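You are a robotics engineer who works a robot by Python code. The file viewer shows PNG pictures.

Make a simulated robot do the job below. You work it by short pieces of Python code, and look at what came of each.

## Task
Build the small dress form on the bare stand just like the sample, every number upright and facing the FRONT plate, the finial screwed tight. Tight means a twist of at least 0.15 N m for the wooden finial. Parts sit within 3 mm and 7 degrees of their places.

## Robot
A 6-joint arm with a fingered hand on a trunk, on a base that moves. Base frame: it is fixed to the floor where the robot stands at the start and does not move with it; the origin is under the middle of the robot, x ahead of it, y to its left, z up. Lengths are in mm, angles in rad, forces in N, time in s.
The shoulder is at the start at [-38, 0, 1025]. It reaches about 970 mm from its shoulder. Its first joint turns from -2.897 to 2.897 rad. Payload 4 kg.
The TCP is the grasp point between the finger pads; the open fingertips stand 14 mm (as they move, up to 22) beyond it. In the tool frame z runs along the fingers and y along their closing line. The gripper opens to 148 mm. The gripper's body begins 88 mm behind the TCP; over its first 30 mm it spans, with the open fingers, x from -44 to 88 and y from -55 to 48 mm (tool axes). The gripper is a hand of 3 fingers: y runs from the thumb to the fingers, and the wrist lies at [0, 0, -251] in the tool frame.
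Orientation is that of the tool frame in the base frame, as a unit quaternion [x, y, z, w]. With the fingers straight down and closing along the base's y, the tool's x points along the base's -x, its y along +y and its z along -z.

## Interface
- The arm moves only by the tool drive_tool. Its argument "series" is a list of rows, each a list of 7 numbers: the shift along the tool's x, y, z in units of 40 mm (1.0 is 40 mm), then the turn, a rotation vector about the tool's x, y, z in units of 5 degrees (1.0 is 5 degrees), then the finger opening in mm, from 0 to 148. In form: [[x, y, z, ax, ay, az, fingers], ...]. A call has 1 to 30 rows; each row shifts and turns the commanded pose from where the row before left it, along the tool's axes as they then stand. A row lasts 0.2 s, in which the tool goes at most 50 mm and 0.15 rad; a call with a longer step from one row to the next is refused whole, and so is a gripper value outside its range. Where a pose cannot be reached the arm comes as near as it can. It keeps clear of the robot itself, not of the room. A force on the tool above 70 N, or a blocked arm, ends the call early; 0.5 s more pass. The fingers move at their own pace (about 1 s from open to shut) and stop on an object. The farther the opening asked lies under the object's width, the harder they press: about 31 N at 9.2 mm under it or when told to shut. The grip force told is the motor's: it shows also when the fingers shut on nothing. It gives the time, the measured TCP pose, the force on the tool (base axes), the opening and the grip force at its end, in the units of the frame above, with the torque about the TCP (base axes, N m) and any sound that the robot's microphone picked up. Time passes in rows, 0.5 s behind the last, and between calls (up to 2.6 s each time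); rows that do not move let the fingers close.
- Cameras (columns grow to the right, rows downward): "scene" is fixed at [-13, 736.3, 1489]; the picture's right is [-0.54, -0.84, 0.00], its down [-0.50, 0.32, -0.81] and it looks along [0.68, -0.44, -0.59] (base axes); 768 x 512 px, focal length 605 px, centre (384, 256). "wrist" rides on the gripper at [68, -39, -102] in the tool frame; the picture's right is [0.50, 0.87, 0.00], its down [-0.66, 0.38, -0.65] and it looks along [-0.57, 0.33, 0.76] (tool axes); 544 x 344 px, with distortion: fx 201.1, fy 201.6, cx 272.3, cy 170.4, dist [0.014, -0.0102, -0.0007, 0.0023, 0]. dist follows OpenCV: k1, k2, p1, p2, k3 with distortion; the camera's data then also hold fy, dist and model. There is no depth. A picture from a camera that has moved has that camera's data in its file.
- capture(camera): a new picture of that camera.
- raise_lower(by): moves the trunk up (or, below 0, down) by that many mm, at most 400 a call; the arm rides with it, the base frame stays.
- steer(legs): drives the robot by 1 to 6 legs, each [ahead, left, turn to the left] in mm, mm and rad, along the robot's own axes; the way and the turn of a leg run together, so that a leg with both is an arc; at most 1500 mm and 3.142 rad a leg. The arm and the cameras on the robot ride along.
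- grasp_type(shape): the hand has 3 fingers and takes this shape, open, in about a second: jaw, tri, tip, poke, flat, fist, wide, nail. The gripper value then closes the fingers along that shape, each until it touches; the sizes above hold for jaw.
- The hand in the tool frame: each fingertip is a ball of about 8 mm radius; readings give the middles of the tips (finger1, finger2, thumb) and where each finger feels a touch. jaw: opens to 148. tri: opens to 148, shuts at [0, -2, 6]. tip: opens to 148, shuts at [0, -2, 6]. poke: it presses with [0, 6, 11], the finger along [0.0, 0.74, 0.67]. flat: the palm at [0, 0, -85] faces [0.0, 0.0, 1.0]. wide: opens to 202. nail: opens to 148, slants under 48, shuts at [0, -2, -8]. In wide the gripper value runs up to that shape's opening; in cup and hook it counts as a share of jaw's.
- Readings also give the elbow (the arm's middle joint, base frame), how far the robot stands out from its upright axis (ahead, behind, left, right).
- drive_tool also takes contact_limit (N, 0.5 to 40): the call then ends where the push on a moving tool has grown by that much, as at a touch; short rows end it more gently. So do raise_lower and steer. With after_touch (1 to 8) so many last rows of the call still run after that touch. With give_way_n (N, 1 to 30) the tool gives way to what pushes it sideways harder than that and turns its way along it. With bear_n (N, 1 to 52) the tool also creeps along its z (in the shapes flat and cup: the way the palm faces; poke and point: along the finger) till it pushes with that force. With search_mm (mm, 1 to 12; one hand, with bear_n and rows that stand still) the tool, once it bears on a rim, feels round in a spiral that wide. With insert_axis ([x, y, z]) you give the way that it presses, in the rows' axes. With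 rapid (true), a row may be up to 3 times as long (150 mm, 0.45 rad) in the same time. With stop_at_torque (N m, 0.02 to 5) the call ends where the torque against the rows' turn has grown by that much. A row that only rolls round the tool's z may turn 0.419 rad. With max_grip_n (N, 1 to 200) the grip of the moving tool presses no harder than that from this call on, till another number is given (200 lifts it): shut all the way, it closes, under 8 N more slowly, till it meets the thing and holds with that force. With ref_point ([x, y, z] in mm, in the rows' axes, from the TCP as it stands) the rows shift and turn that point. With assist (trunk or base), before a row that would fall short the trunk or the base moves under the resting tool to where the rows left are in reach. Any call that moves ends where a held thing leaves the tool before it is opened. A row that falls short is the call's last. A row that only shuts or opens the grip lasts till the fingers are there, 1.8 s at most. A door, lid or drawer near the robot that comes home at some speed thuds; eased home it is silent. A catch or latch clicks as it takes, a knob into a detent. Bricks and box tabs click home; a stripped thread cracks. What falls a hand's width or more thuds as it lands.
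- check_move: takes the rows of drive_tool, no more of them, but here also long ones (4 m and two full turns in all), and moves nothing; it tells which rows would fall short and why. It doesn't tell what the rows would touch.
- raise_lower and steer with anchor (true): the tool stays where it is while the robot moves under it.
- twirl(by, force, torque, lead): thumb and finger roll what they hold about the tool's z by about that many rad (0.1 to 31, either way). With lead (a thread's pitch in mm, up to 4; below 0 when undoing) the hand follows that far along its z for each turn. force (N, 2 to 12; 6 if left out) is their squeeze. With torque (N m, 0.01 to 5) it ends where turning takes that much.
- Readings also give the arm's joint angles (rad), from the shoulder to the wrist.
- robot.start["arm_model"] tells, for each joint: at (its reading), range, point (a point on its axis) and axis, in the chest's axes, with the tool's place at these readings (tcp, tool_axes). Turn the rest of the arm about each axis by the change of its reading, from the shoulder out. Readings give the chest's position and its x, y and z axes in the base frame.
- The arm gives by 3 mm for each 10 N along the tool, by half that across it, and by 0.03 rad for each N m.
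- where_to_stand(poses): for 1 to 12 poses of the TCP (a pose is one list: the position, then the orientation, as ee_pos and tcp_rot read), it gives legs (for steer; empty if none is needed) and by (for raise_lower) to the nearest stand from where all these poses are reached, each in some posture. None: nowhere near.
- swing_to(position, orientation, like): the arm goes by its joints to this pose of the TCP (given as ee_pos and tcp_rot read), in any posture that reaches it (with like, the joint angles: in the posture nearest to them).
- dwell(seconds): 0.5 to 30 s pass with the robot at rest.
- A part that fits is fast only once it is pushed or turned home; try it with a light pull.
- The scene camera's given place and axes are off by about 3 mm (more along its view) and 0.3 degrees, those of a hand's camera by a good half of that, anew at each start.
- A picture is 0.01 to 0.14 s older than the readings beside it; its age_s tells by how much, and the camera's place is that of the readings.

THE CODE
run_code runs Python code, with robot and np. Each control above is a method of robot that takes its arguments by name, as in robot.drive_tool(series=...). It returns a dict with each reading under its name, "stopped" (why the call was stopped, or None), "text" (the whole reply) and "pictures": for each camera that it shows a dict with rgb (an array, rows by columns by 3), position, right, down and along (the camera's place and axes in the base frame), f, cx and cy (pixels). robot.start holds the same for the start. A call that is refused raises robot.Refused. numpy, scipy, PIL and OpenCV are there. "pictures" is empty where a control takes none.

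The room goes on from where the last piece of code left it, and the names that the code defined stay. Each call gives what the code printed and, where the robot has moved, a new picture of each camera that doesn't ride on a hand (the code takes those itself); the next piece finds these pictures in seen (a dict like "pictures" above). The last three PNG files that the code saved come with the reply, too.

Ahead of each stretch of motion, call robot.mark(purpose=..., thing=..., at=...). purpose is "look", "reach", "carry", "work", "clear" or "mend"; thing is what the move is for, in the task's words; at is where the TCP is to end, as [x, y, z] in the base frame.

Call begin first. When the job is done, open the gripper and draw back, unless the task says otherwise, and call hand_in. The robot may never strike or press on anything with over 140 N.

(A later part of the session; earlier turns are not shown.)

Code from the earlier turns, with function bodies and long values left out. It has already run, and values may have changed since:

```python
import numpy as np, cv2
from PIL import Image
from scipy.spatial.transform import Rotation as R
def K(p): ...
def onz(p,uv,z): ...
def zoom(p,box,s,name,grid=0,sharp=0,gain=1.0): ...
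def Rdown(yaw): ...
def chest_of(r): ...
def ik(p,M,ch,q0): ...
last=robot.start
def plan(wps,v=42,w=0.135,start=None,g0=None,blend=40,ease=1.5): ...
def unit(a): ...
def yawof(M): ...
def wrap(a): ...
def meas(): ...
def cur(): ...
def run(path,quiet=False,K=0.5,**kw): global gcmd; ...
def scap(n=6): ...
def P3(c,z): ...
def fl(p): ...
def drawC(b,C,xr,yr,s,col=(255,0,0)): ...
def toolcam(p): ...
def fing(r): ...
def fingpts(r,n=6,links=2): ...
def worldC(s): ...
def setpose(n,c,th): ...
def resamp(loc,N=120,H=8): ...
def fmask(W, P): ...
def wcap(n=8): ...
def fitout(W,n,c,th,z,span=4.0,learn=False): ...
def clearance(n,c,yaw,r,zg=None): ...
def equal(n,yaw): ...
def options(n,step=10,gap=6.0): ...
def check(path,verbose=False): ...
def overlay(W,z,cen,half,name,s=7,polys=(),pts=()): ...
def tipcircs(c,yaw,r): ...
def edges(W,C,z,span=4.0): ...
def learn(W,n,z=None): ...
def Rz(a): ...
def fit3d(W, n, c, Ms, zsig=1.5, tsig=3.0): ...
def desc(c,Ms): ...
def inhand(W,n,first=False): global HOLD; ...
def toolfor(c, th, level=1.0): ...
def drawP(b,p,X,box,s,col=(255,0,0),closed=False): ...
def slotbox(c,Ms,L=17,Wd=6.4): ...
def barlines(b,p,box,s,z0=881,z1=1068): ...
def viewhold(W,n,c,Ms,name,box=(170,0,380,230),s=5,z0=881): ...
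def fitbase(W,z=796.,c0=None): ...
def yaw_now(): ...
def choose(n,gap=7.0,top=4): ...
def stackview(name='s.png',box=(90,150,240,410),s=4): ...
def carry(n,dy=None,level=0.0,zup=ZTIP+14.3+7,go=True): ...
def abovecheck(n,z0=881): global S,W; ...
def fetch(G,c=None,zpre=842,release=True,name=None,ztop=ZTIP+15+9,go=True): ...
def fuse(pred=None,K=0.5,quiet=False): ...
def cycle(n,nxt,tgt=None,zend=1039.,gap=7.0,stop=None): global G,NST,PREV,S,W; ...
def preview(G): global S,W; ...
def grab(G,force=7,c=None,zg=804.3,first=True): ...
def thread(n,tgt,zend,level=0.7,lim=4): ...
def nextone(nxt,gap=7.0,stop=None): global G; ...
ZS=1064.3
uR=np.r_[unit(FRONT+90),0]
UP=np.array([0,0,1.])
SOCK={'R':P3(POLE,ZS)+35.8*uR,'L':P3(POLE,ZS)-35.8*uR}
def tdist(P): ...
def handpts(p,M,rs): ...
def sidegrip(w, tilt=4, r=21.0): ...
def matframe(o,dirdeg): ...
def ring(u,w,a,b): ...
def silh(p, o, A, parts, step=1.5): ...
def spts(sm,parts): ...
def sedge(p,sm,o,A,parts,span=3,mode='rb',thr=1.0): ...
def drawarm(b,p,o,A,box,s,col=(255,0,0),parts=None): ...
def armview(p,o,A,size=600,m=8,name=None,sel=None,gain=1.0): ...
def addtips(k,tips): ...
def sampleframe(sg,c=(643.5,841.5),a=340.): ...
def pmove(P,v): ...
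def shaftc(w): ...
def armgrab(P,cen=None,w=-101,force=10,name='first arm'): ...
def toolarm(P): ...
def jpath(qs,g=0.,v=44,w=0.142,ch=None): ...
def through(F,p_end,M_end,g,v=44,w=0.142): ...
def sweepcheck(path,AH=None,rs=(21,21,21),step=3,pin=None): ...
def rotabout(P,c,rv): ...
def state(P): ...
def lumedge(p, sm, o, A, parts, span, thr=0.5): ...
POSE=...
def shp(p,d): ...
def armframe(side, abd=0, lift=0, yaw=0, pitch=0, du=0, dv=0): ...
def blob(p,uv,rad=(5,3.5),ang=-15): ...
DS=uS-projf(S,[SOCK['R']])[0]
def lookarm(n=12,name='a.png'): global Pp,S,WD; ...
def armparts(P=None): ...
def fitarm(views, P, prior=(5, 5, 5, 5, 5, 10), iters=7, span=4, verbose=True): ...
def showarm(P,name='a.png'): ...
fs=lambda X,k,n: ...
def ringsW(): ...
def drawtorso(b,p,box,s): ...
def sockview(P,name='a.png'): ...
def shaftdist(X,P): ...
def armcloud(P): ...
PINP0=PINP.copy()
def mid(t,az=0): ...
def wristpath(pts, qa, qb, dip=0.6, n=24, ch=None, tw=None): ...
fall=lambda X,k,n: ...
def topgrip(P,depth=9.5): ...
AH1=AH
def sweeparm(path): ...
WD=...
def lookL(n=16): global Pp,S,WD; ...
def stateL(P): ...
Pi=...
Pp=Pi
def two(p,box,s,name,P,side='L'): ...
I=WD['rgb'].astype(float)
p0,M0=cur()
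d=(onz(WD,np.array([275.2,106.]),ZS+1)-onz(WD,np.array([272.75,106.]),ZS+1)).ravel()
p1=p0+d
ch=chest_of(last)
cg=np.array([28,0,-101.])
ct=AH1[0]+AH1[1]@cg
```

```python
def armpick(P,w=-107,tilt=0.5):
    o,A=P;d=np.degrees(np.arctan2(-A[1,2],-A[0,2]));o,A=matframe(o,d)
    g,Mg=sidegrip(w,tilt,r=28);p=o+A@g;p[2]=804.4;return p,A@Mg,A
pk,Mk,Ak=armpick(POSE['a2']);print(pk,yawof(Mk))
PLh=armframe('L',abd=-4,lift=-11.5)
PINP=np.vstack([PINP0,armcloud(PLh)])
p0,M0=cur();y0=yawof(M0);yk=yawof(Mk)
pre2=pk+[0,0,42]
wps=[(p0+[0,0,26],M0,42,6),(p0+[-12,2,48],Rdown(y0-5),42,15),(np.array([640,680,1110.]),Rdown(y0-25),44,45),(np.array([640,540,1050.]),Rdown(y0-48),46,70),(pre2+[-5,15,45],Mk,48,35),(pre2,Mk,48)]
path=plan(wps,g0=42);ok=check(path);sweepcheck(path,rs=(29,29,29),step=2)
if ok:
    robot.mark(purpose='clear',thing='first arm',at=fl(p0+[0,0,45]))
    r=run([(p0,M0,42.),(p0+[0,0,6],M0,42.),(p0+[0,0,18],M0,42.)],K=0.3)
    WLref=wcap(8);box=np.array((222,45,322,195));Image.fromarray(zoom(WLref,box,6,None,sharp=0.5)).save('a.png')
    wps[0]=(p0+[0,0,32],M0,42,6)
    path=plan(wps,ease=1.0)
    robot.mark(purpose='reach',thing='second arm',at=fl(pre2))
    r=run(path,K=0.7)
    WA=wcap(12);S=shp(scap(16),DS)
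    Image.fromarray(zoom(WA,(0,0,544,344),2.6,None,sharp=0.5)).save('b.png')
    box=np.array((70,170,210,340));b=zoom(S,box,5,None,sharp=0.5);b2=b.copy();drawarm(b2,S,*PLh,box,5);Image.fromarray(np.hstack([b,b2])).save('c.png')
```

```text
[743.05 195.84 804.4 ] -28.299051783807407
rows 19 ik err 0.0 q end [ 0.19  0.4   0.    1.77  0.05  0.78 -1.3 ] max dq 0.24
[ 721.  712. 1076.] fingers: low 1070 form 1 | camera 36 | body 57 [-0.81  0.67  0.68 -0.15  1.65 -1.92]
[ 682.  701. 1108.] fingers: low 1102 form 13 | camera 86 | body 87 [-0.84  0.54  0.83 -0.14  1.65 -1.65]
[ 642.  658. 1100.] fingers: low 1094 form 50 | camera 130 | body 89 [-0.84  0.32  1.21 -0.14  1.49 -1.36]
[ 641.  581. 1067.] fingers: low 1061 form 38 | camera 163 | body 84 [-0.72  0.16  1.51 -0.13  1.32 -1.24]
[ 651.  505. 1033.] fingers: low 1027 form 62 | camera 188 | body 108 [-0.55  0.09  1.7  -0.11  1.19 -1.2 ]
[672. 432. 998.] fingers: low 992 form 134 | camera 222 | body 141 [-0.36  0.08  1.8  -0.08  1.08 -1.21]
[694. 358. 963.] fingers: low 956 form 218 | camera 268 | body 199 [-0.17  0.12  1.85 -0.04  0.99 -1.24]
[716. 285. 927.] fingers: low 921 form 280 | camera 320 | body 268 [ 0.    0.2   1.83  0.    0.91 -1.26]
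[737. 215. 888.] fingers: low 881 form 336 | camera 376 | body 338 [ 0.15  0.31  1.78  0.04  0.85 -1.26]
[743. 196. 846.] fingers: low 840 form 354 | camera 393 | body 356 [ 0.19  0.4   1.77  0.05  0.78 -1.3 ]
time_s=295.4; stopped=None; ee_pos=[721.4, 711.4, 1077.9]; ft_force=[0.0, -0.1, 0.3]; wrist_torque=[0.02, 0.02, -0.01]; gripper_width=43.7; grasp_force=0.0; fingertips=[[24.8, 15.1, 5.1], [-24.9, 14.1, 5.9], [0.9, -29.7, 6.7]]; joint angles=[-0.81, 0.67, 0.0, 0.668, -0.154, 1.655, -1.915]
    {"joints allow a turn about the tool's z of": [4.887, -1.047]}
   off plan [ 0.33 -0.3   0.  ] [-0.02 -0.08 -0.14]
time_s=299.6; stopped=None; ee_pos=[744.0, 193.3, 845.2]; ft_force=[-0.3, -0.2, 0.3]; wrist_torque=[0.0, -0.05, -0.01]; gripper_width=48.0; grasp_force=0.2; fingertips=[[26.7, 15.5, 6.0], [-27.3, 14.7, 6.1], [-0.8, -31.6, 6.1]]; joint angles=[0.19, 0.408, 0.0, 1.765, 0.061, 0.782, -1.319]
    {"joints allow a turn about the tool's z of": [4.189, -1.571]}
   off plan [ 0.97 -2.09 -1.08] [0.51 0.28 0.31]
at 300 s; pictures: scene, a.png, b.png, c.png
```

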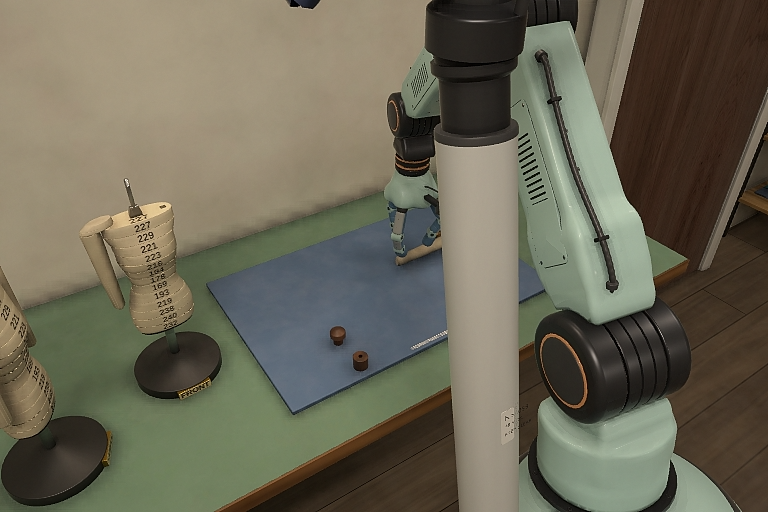

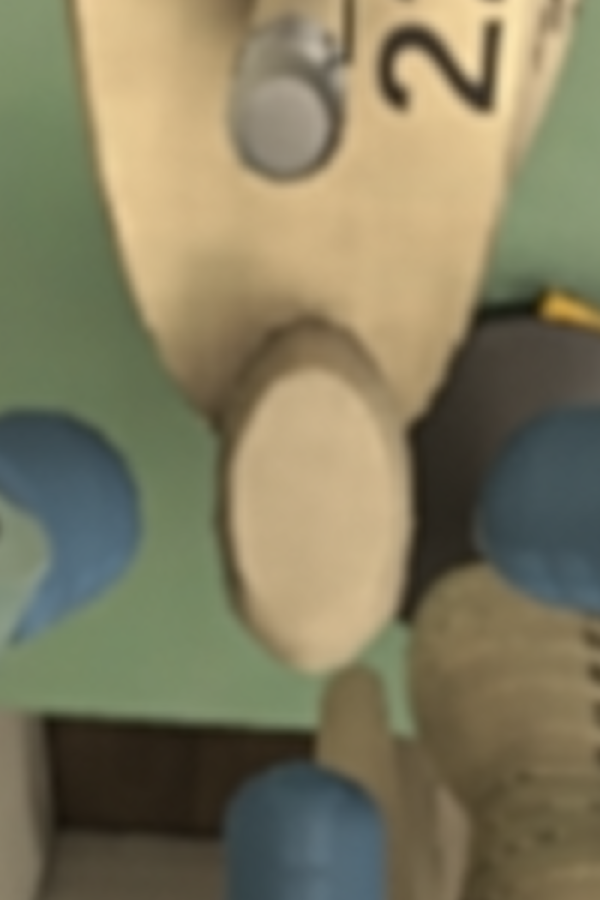

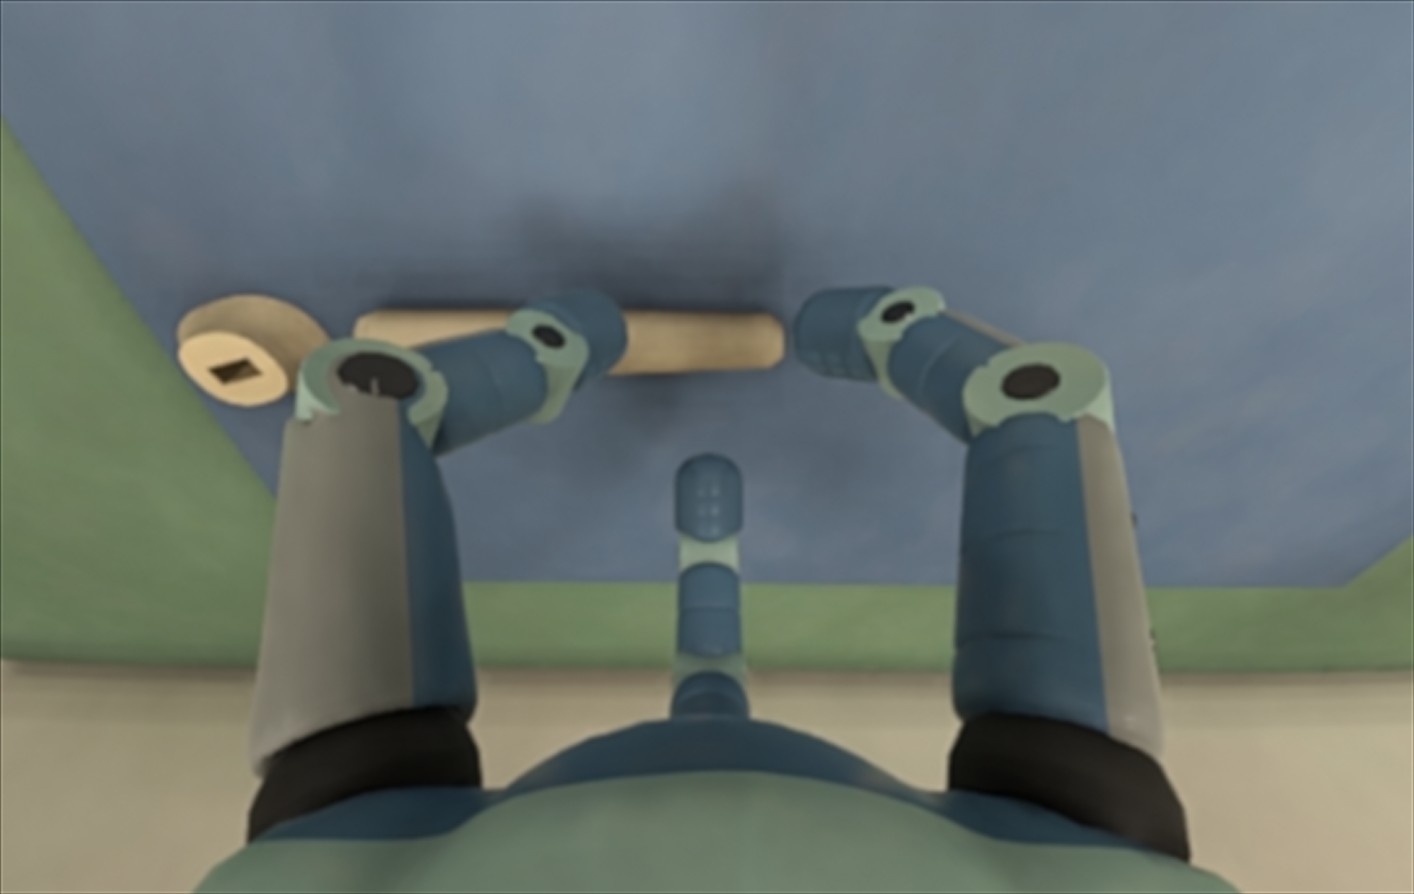

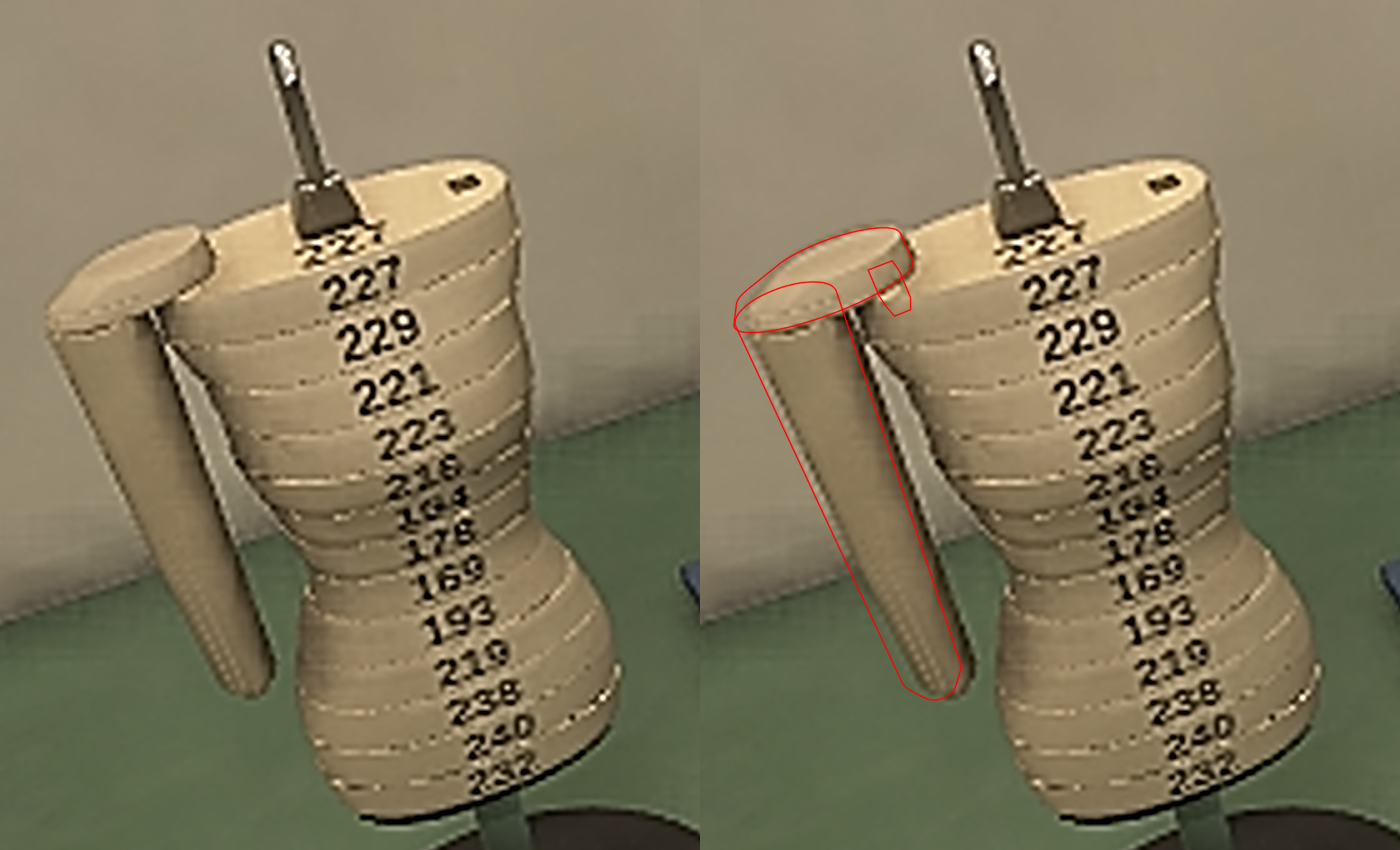

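```python
SL1=S
fallL=lambda X,k,n:~((k==0)&(X[:,0]<22)&(X[:,2]>-30))
PLf=fitarm([(S,[0,1],fallL,0.3)],PLh,prior=(1,1,1,2,3,3));print(stateL(PLf))
P2m=fitarm([(WA,[0],lambda X,k,n:X[:,2]<-2,0.02)],POSE['a2'],prior=(3,0.5,3,0.5,3,0.5));print(P2m[0]-POSE['a2'][0])
box=np.array((120,95,320,170));b=zoom(WA,box,7,None,sharp=0.5);b2=b.copy();drawarm(b2,WA,*P2m,box,7);Image.fromarray(np.vstack([b,b2])).save('a.png')
pk,Mk,Ak=armpick(P2m);print(pk,yawof(Mk),cur()[0])
for r_ in (32,13):
    print(((np.array([pk+Mk@np.r_[r_*unit(a),6] for a in(30,150,270)])-P2m[0])@P2m[1]).round(1))
```

```text
fit [-2.31  0.43 -0.45 -1.5   1.49  2.41  0.25 -0.05] [214]
peg tip vs L socket (out,front,up) [ -1.06   0.66 -11.24]  yaw 2.5 abd -5.5 pitch -1.5
 fit [-0.11  0.19 -0.81  0.11  0.38  0.13  0.   -0.  ] [132]
[-0.31  0.64 -0.01]
[743.45 196.74 804.4 ] -28.68212440262036 [743.73 194.38 845.65]
[[  51.8    1.  -134.7]
 [   3.8    0.5 -107. ]
 [  51.8    1.   -79.3]]
[[  42.3    0.9 -118.3]
 [  22.8    0.7 -107. ]
 [  42.3    0.9  -95.7]]
at 300 s; pictures: a.png
```

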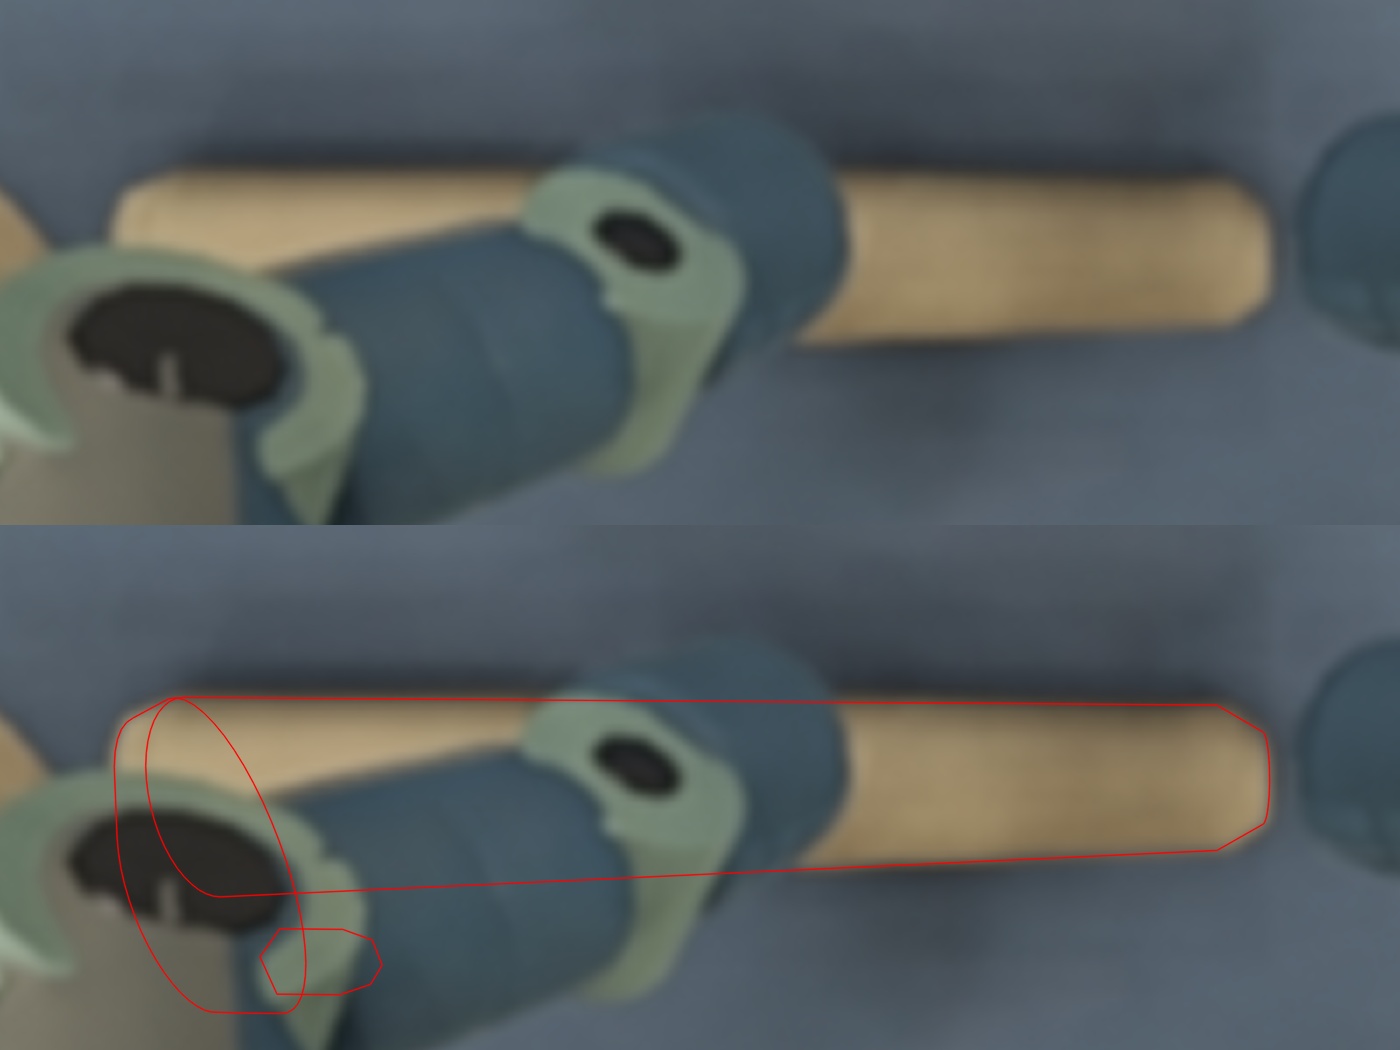

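```python
def armpick(P,w=-102,tilt=1.0):
    o,A=P;d=np.degrees(np.arctan2(-A[1,2],-A[0,2]));o,A=matframe(o,d)
    g,Mg=sidegrip(w,tilt,r=26);p=o+A@g;p[2]=804.4;return p,A@Mg,A
pk,Mk,Ak=armpick(P2m)
robot.mark(purpose='reach',thing='second arm',at=fl(pk))
r=run(plan([(pk+[0,0,24],Mk,48,5),(pk,Mk,48)],v=10,w=0.06,ease=0),contact_limit=2.5,K=0.3)
if cur()[0][2]<808:
    p0,M0=cur();r=run([(p0,M0,0.)],max_grip_n=10,K=0.2)
    print(r['text'])
WB=wcap(12);p0,M0=cur()
box=np.array((60,110,340,240));b=zoom(WB,box,5,None,sharp=0.5);b2=b.copy();drawarm(b2,WB,*P2m,box,5);Image.fromarray(np.vstack([b,b2])).save('a.png')
```

```text
time_s=302.1; stopped=stopped in row 5: the force on the tool changed by as much as was asked; the commanded pose now lies on the row's line, as far along as the tool got; ee_pos=[746.0, 195.0, 802.7]; ft_force=[0.3, 0.1, 0.7]; wrist_torque=[0.01, 0.02, 0.02]; gripper_width=48.1; grasp_force=0.2; fingertips=[[27.5, 15.9, 5.1], [-27.3, 14.7, 6.1], [-0.8, -31.6, 6.1]]; joint angles=[0.183, 0.475, 0.0, 1.791, 0.058, 0.672, -1.306]
    {'touch': [[28.7, 11.0, 14.8], None, None], "joints allow a turn about the tool's z of": [4.189, -1.571], 'stopped in row 5': "the force on the tool changed by as much as was asked; the commanded pose now lies on the row's line, as far along as the tool got"}
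time_s=303.6; stopped=None; ee_pos=[745.4, 191.0, 804.6]; ft_force=[-1.3, -1.2, 4.6]; wrist_torque=[-0.04, 0.08, -0.01]; gripper_width=18.8; grasp_force=0.1; fingertips=[[16.6, 7.2, 5.9], [-19.7, 11.3, 6.5], [0.4, -17.6, 5.6]]; joint angles=[0.187, 0.475, 0.0, 1.789, 0.056, 0.674, -1.307]
    {'mean force': [-0.38, 0.28, 2.45], 'touch': [[14.3, 7.5, 11.7], [-14.6, 7.5, 6.9], [1.8, -16.8, 12.7]], "joints allow a turn about the tool's z of": [4.189, -1.571]}
   off plan [-1.29 -2.05  1.32] [-0.01  0.04  0.02]
time_s: 303.6
ee_pos: [745.4, 191.0, 804.6]
tcp_rot: [0.247, 0.969, 0.002, 0.009]
ft_force: [-1.3, -1.2, 4.6]
mean force: [-0.38, 0.28, 2.45]
wrist_torque: [-0.04, 0.08, -0.01]
gripper_width: 18.8
grasp_force: 0.1
shape: jaw
fingertips: [[16.6, 7.2, 5.9], [-19.7, 11.3, 6.5], [0.4, -17.6, 5.6]]
touch: [[14.3, 7.5, 11.7], [-14.6, 7.5, 6.9], [1.8, -16.8, 12.7]]
joint angles: [0.187, 0.475, 0.0, 1.789, 0.056, 0.674, -1.307]
elbow: [496.4, 250.7, 1297.1]
joints allow a turn about the tool's z of: [4.189, -1.571]
trunk travel left (down, up): [-175.0, 142.0]
robot x, y, heading: [280.8, 288.2, -0.011]
stands out: [529.0, 313.0, 352.0, 260.0]
chest position: [210.2, 290.3, 1029.7]
chest axes: [[0.9823, -0.0081, -0.1872], [0.0083, 1.0, 0.0], [0.1872, -0.0016, 0.9823]]
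at 304 s; pictures: scene, a.png
```

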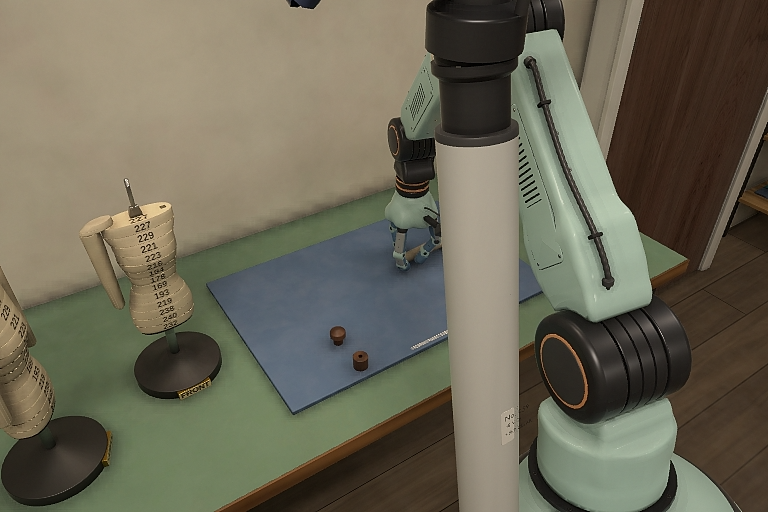

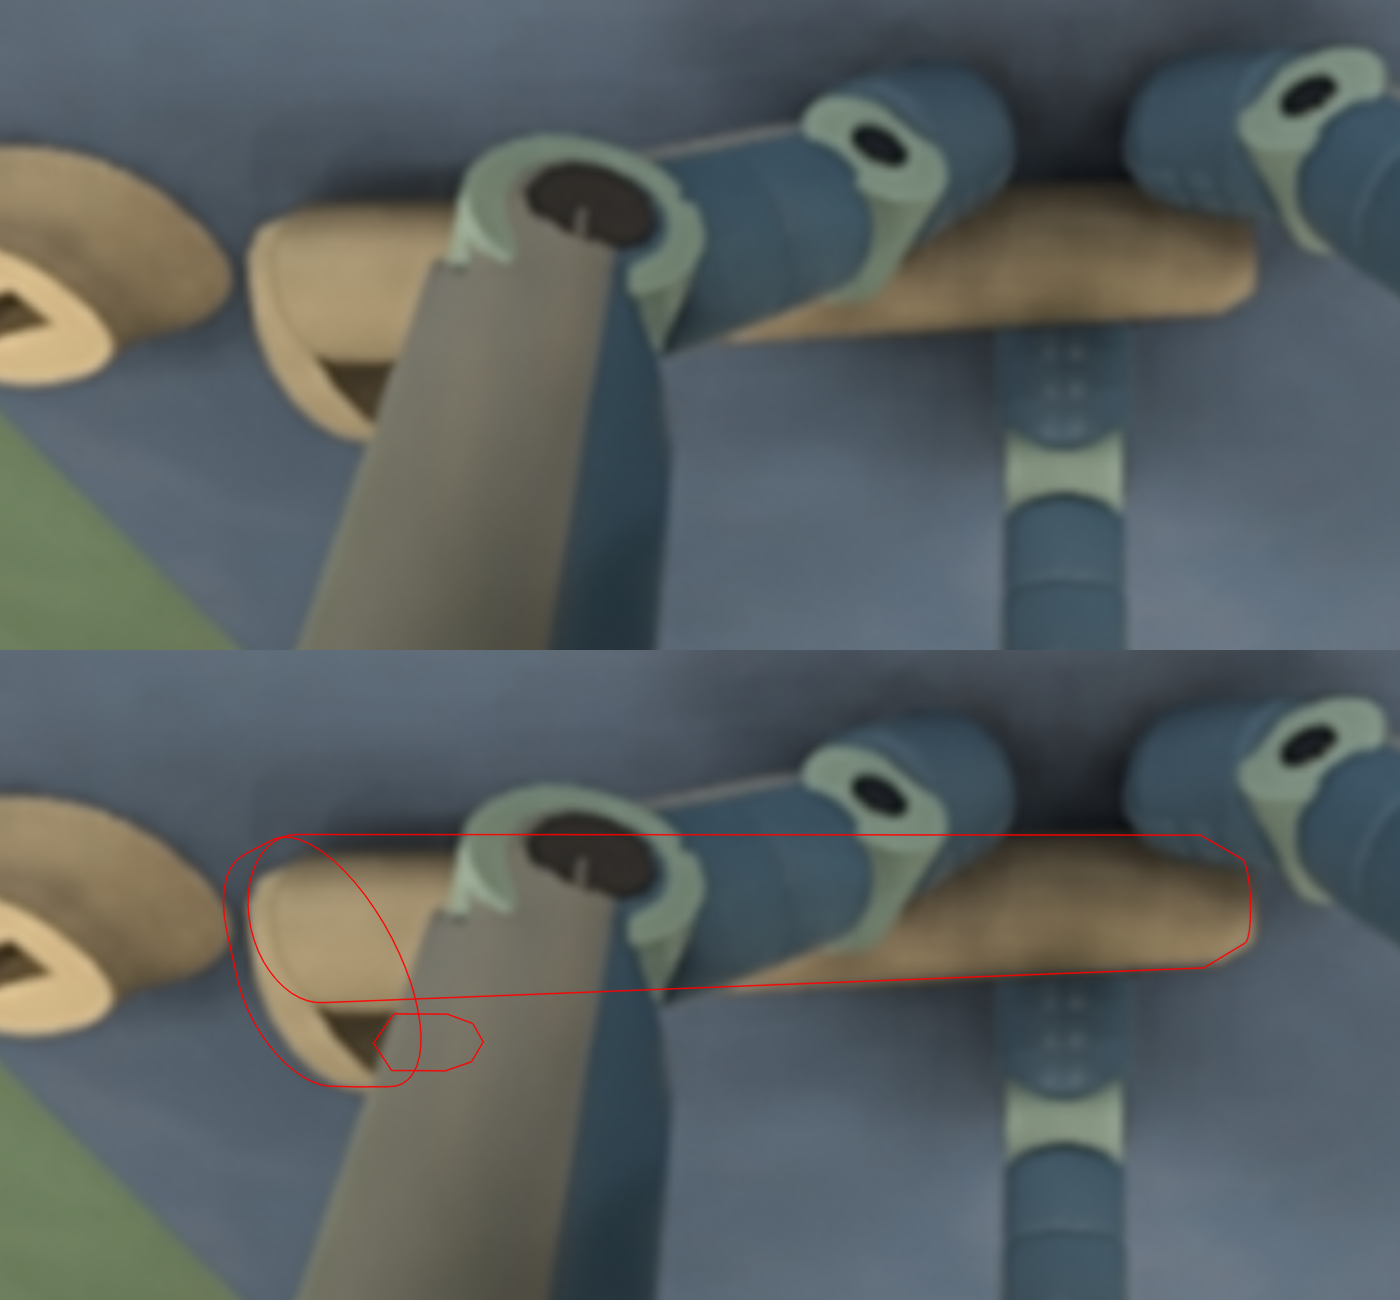

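```python
p0,M0=cur();r=run([(p0+[0,0,1.0],M0,0.),(p0+[0,0,1.0],M0,0.)],max_grip_n=7,K=0.2)
WB=wcap(12);p0,M0=cur()
Pi=fitarm([(WB,[0,1],None,0.02)],P2m,prior=(3,1,3,1,3,6));print(Pi[0]-P2m[0],np.degrees(R.from_matrix(P2m[1].T@Pi[1]).as_rotvec()))
box=np.array((60,110,340,240));b=zoom(WB,box,5,None,sharp=0.5);b2=b.copy();drawarm(b2,WB,*Pi,box,5);Image.fromarray(np.vstack([b,b2])).save('a.png')
```

```text
time_s=304.5; stopped=None; ee_pos=[744.3, 193.4, 806.2]; ft_force=[-0.3, -0.5, 0.0]; wrist_torque=[0.0, -0.03, 0.02]; gripper_width=12.1; grasp_force=7.6; fingertips=[[6.7, 1.9, 6.0], [-20.9, 12.3, 6.6], [0.2, -12.8, 7.2]]; joint angles=[0.185, 0.473, 0.0, 1.792, 0.058, 0.674, -1.306]
    {'touch': [[-0.2, 4.6, 5.3], [-16.2, 7.6, 5.4], None], "joints allow a turn about the tool's z of": [4.189, -1.571]}
   off plan [-0.93 -0.43  1.29] [ 0.01 -0.02  0.01]
 fit [-0.79  0.35  1.66  1.17 -1.55 -2.99 -0.   -0.  ] [184]
[ 2.42 -0.91 -0.48] [ 1.17 -1.55 -2.99]
at 305 s; pictures: scene, a.png
```

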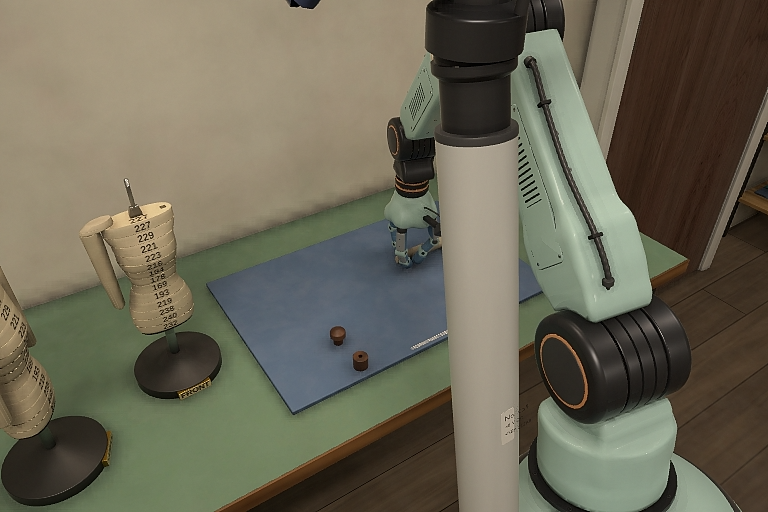

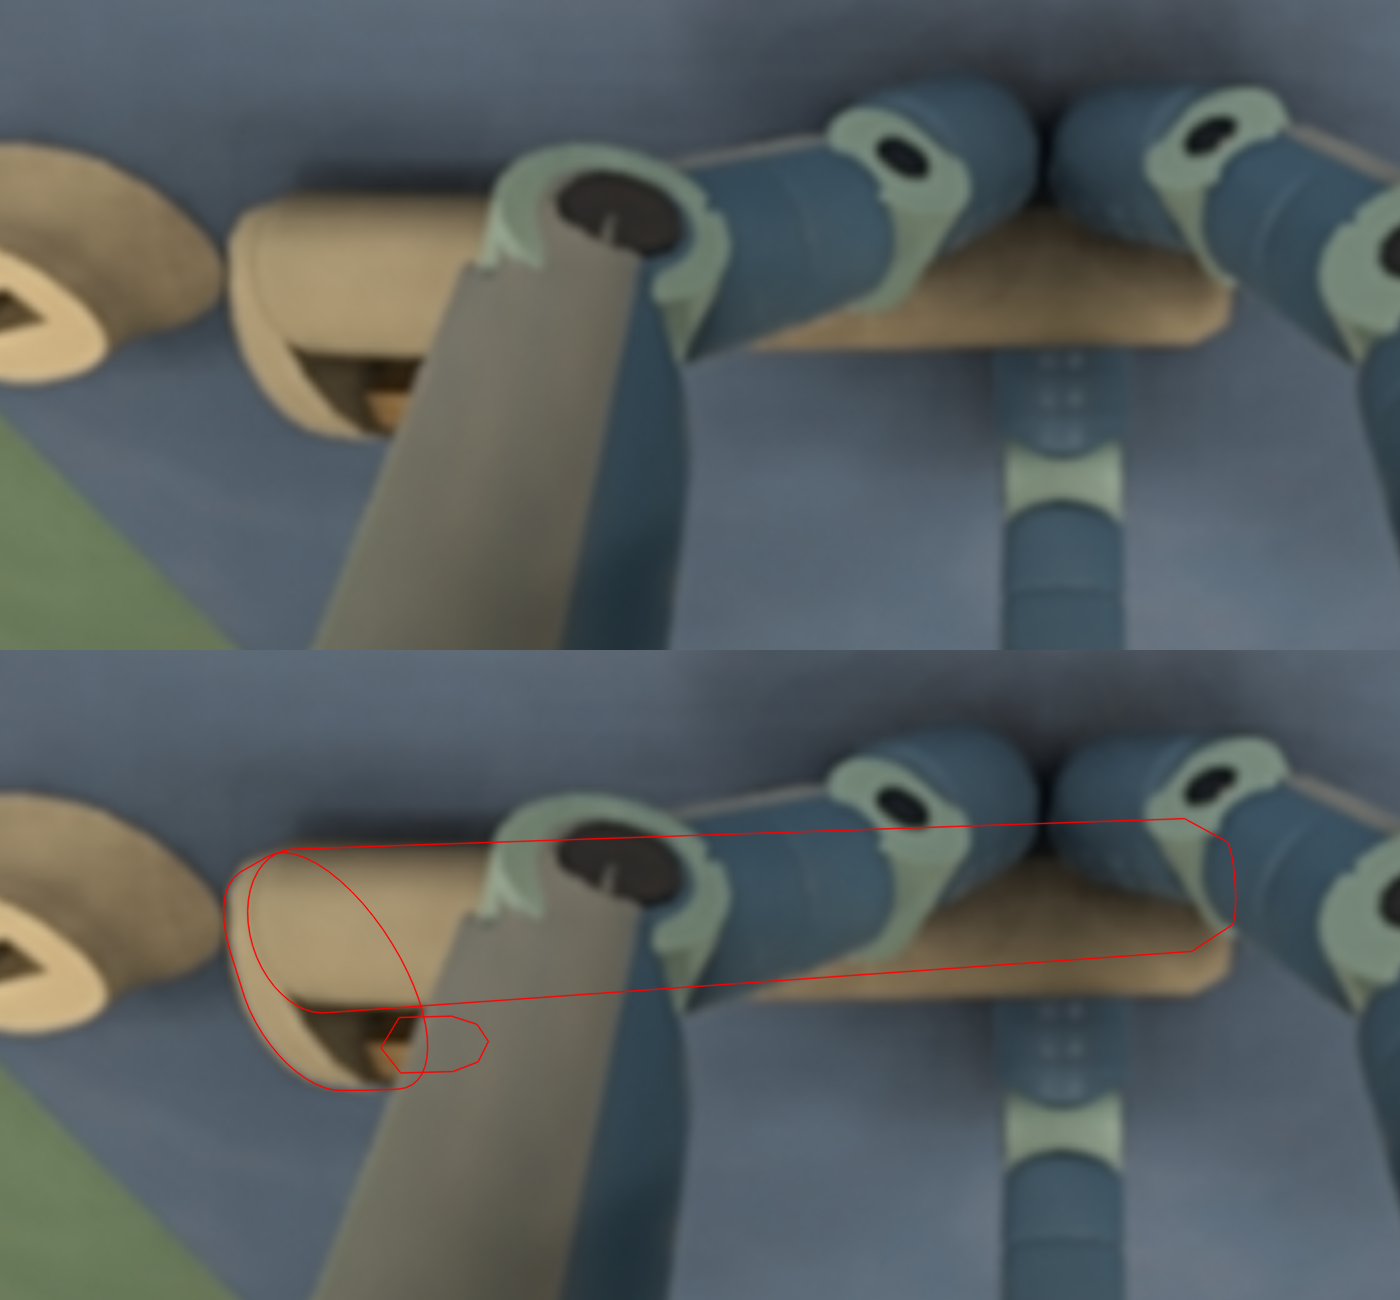

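```python
p0,M0=cur()
robot.mark(purpose='carry',thing='second arm',at=fl(SOCK['R']+uR*37-UP*104))
r=run([(p0,M0,0.),(p0+[0,0,1.5],M0,0.),(p0+[0,0,6],M0,0.),(p0+[0,0,14],M0,0.),(p0+[0,1,24],M0,0.)],max_grip_n=10,K=0.3)
WB=wcap(12);p1,M1=cur();S=shp(scap(12),DS)
Pg=(P2m[0]+(p1-p0)+np.array([2,-2,0]),P2m[1]);Pg=rotabout(Pg,(25,0,0),(0,2,0))
box=np.array((40,100,340,240));b=zoom(WB,box,5,None,sharp=0.5);b2=b.copy();drawarm(b2,WB,*Pg,box,5);Image.fromarray(np.vstack([b,b2])).save('a.png')
```

```text
time_s=305.9; stopped=None; ee_pos=[744.9, 194.3, 828.2]; ft_force=[-0.2, -0.5, -0.3]; wrist_torque=[-0.01, 0.01, -0.02]; gripper_width=13.7; grasp_force=9.7; fingertips=[[6.9, 0.6, 4.0], [-18.1, 11.3, 6.3], [0.0, -10.4, 4.9]]; joint angles=[0.183, 0.431, 0.0, 1.789, 0.054, 0.717, -1.3]
    {'touch': [[1.4, 0.6, 2.8], [-15.3, 7.4, 4.0], None], "joints allow a turn about the tool's z of": [4.189, -1.571]}
   off plan [-0.63 -0.02 -1.  ] [-0.12 -0.04 -0.02]
at 306 s; pictures: scene, a.png
```

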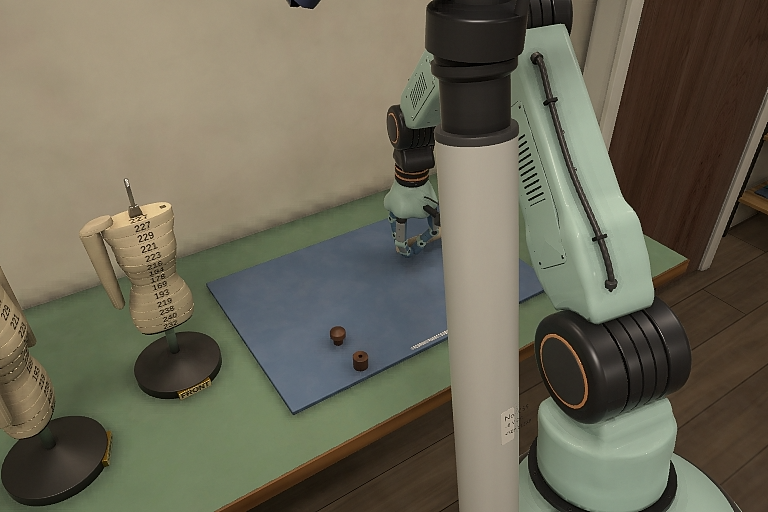

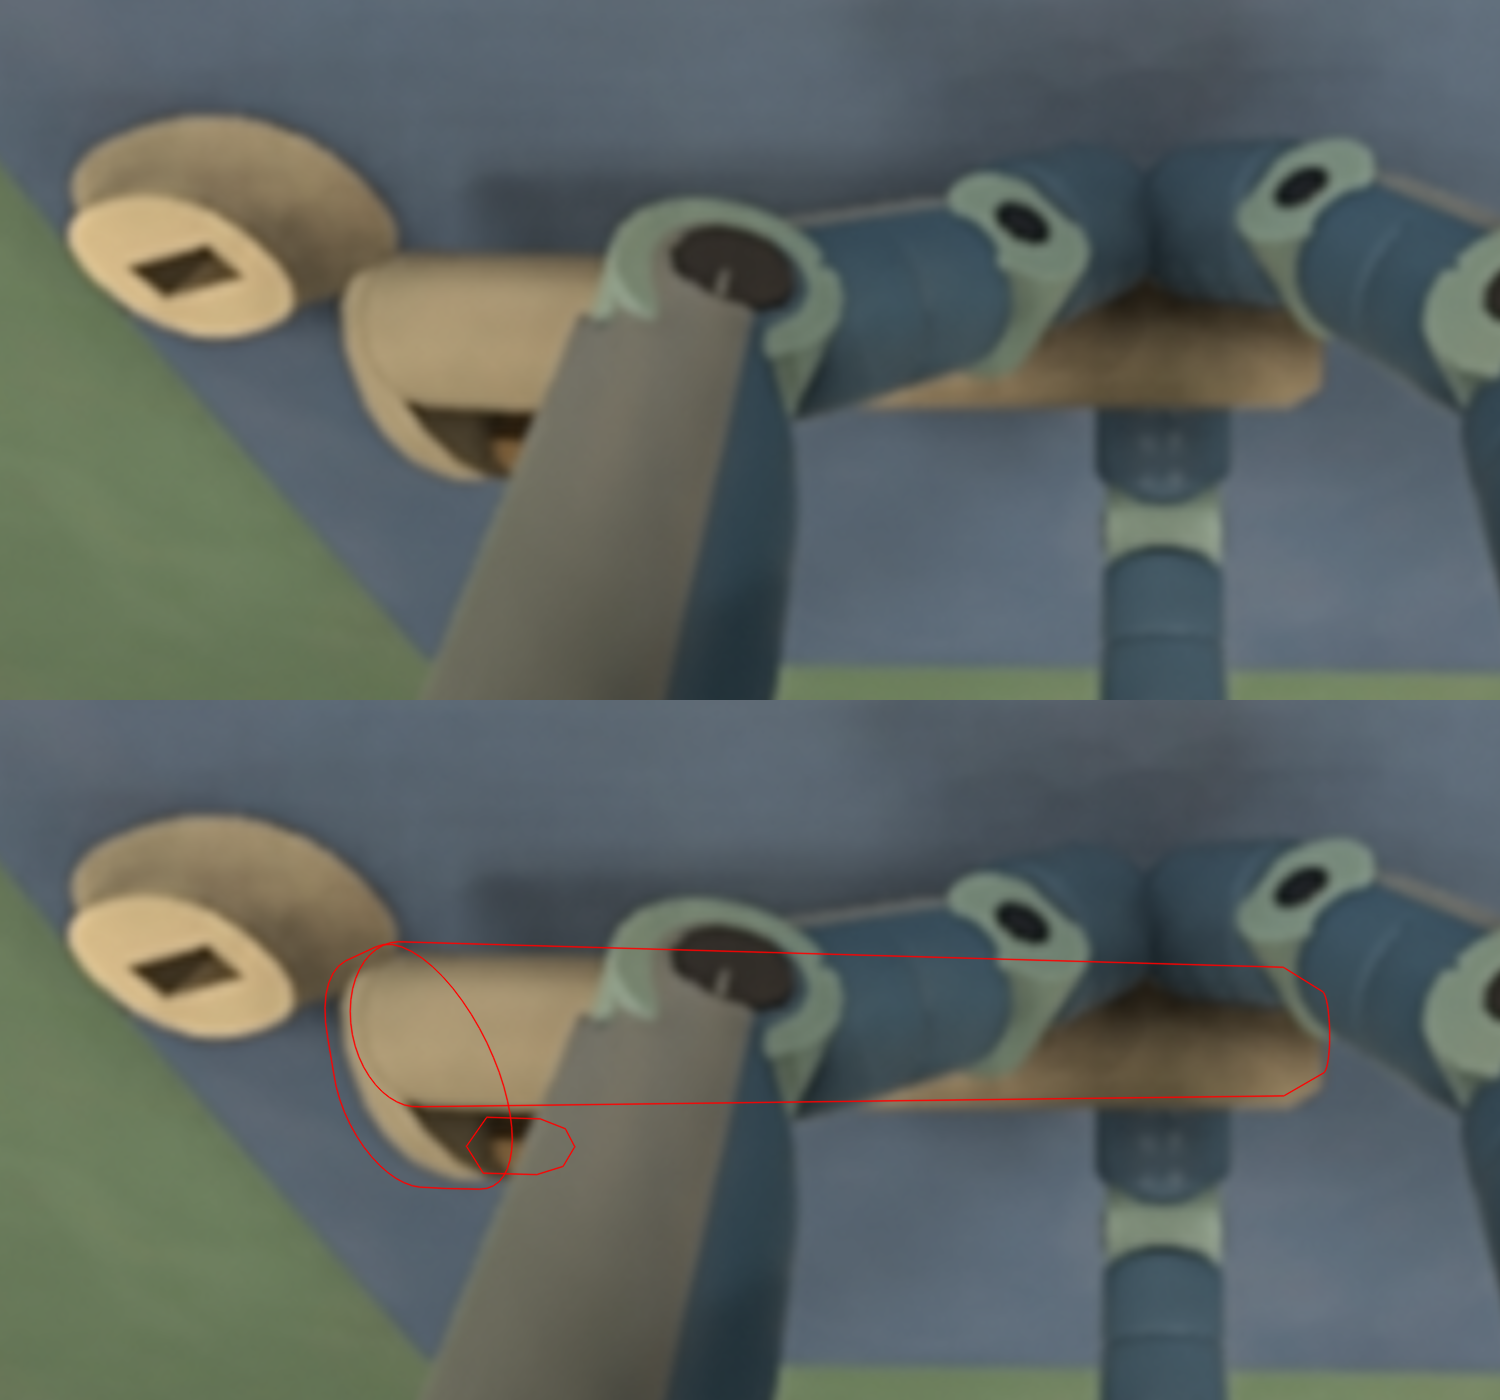

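```python
best=None
for roll in (0,8,16):
  for droop in (0,3):
    Pg2=rotabout(rotabout((P2m[0]+(p1-p0)+np.array([2.5,-2,0]),P2m[1]),(25,0,0),(0,2.3,0)),(28,0,-100),(droop,0,-roll))
    Pf=fitarm([(WB,[0,1],lambda X,k,n:(k==1)|(X[:,2]>-25)|(X[:,0]<27),0.02)],Pg2,prior=(2,1,2,3,2,8),verbose=False)
    a=(M1.T@(Pf[0]-p1),M1.T@Pf[1]);print(roll,droop,'grip pt',(a[0]+a[1]@np.array([28,0,-101.])).round(1),'X',a[1][:,0].round(2),'Z',a[1][:,2].round(2))
    if roll==8 and droop==0: best=Pf
box=np.array((40,100,340,240));b=zoom(WB,box,5,None,sharp=0.5);b2=b.copy();drawarm(b2,WB,*best,box,5);Image.fromarray(np.vstack([b,b2])).save('a.png')
```

```text
0 0 grip pt [-12.2   2.4   5. ] X [ 0.86 -0.48 -0.18] Z [-0.48 -0.88  0.01]
0 3 grip pt [-12.7  -0.9   4.1] X [ 0.84 -0.44 -0.31] Z [-0.47 -0.88 -0.02]
8 0 grip pt [-12.7   2.7   5.6] X [ 0.86 -0.47 -0.19] Z [-0.48 -0.88  0.01]
8 3 grip pt [-11.6   2.3   4.4] X [ 0.86 -0.48 -0.18] Z [-0.49 -0.87  0.01]
16 0 grip pt [-13.1   3.1   6.2] X [ 0.86 -0.46 -0.19] Z [-0.47 -0.88 -0.  ]
16 3 grip pt [-12.    2.7   5. ] X [ 0.86 -0.48 -0.19] Z [-0.48 -0.88  0.01]
at 306 s; pictures: a.png
```

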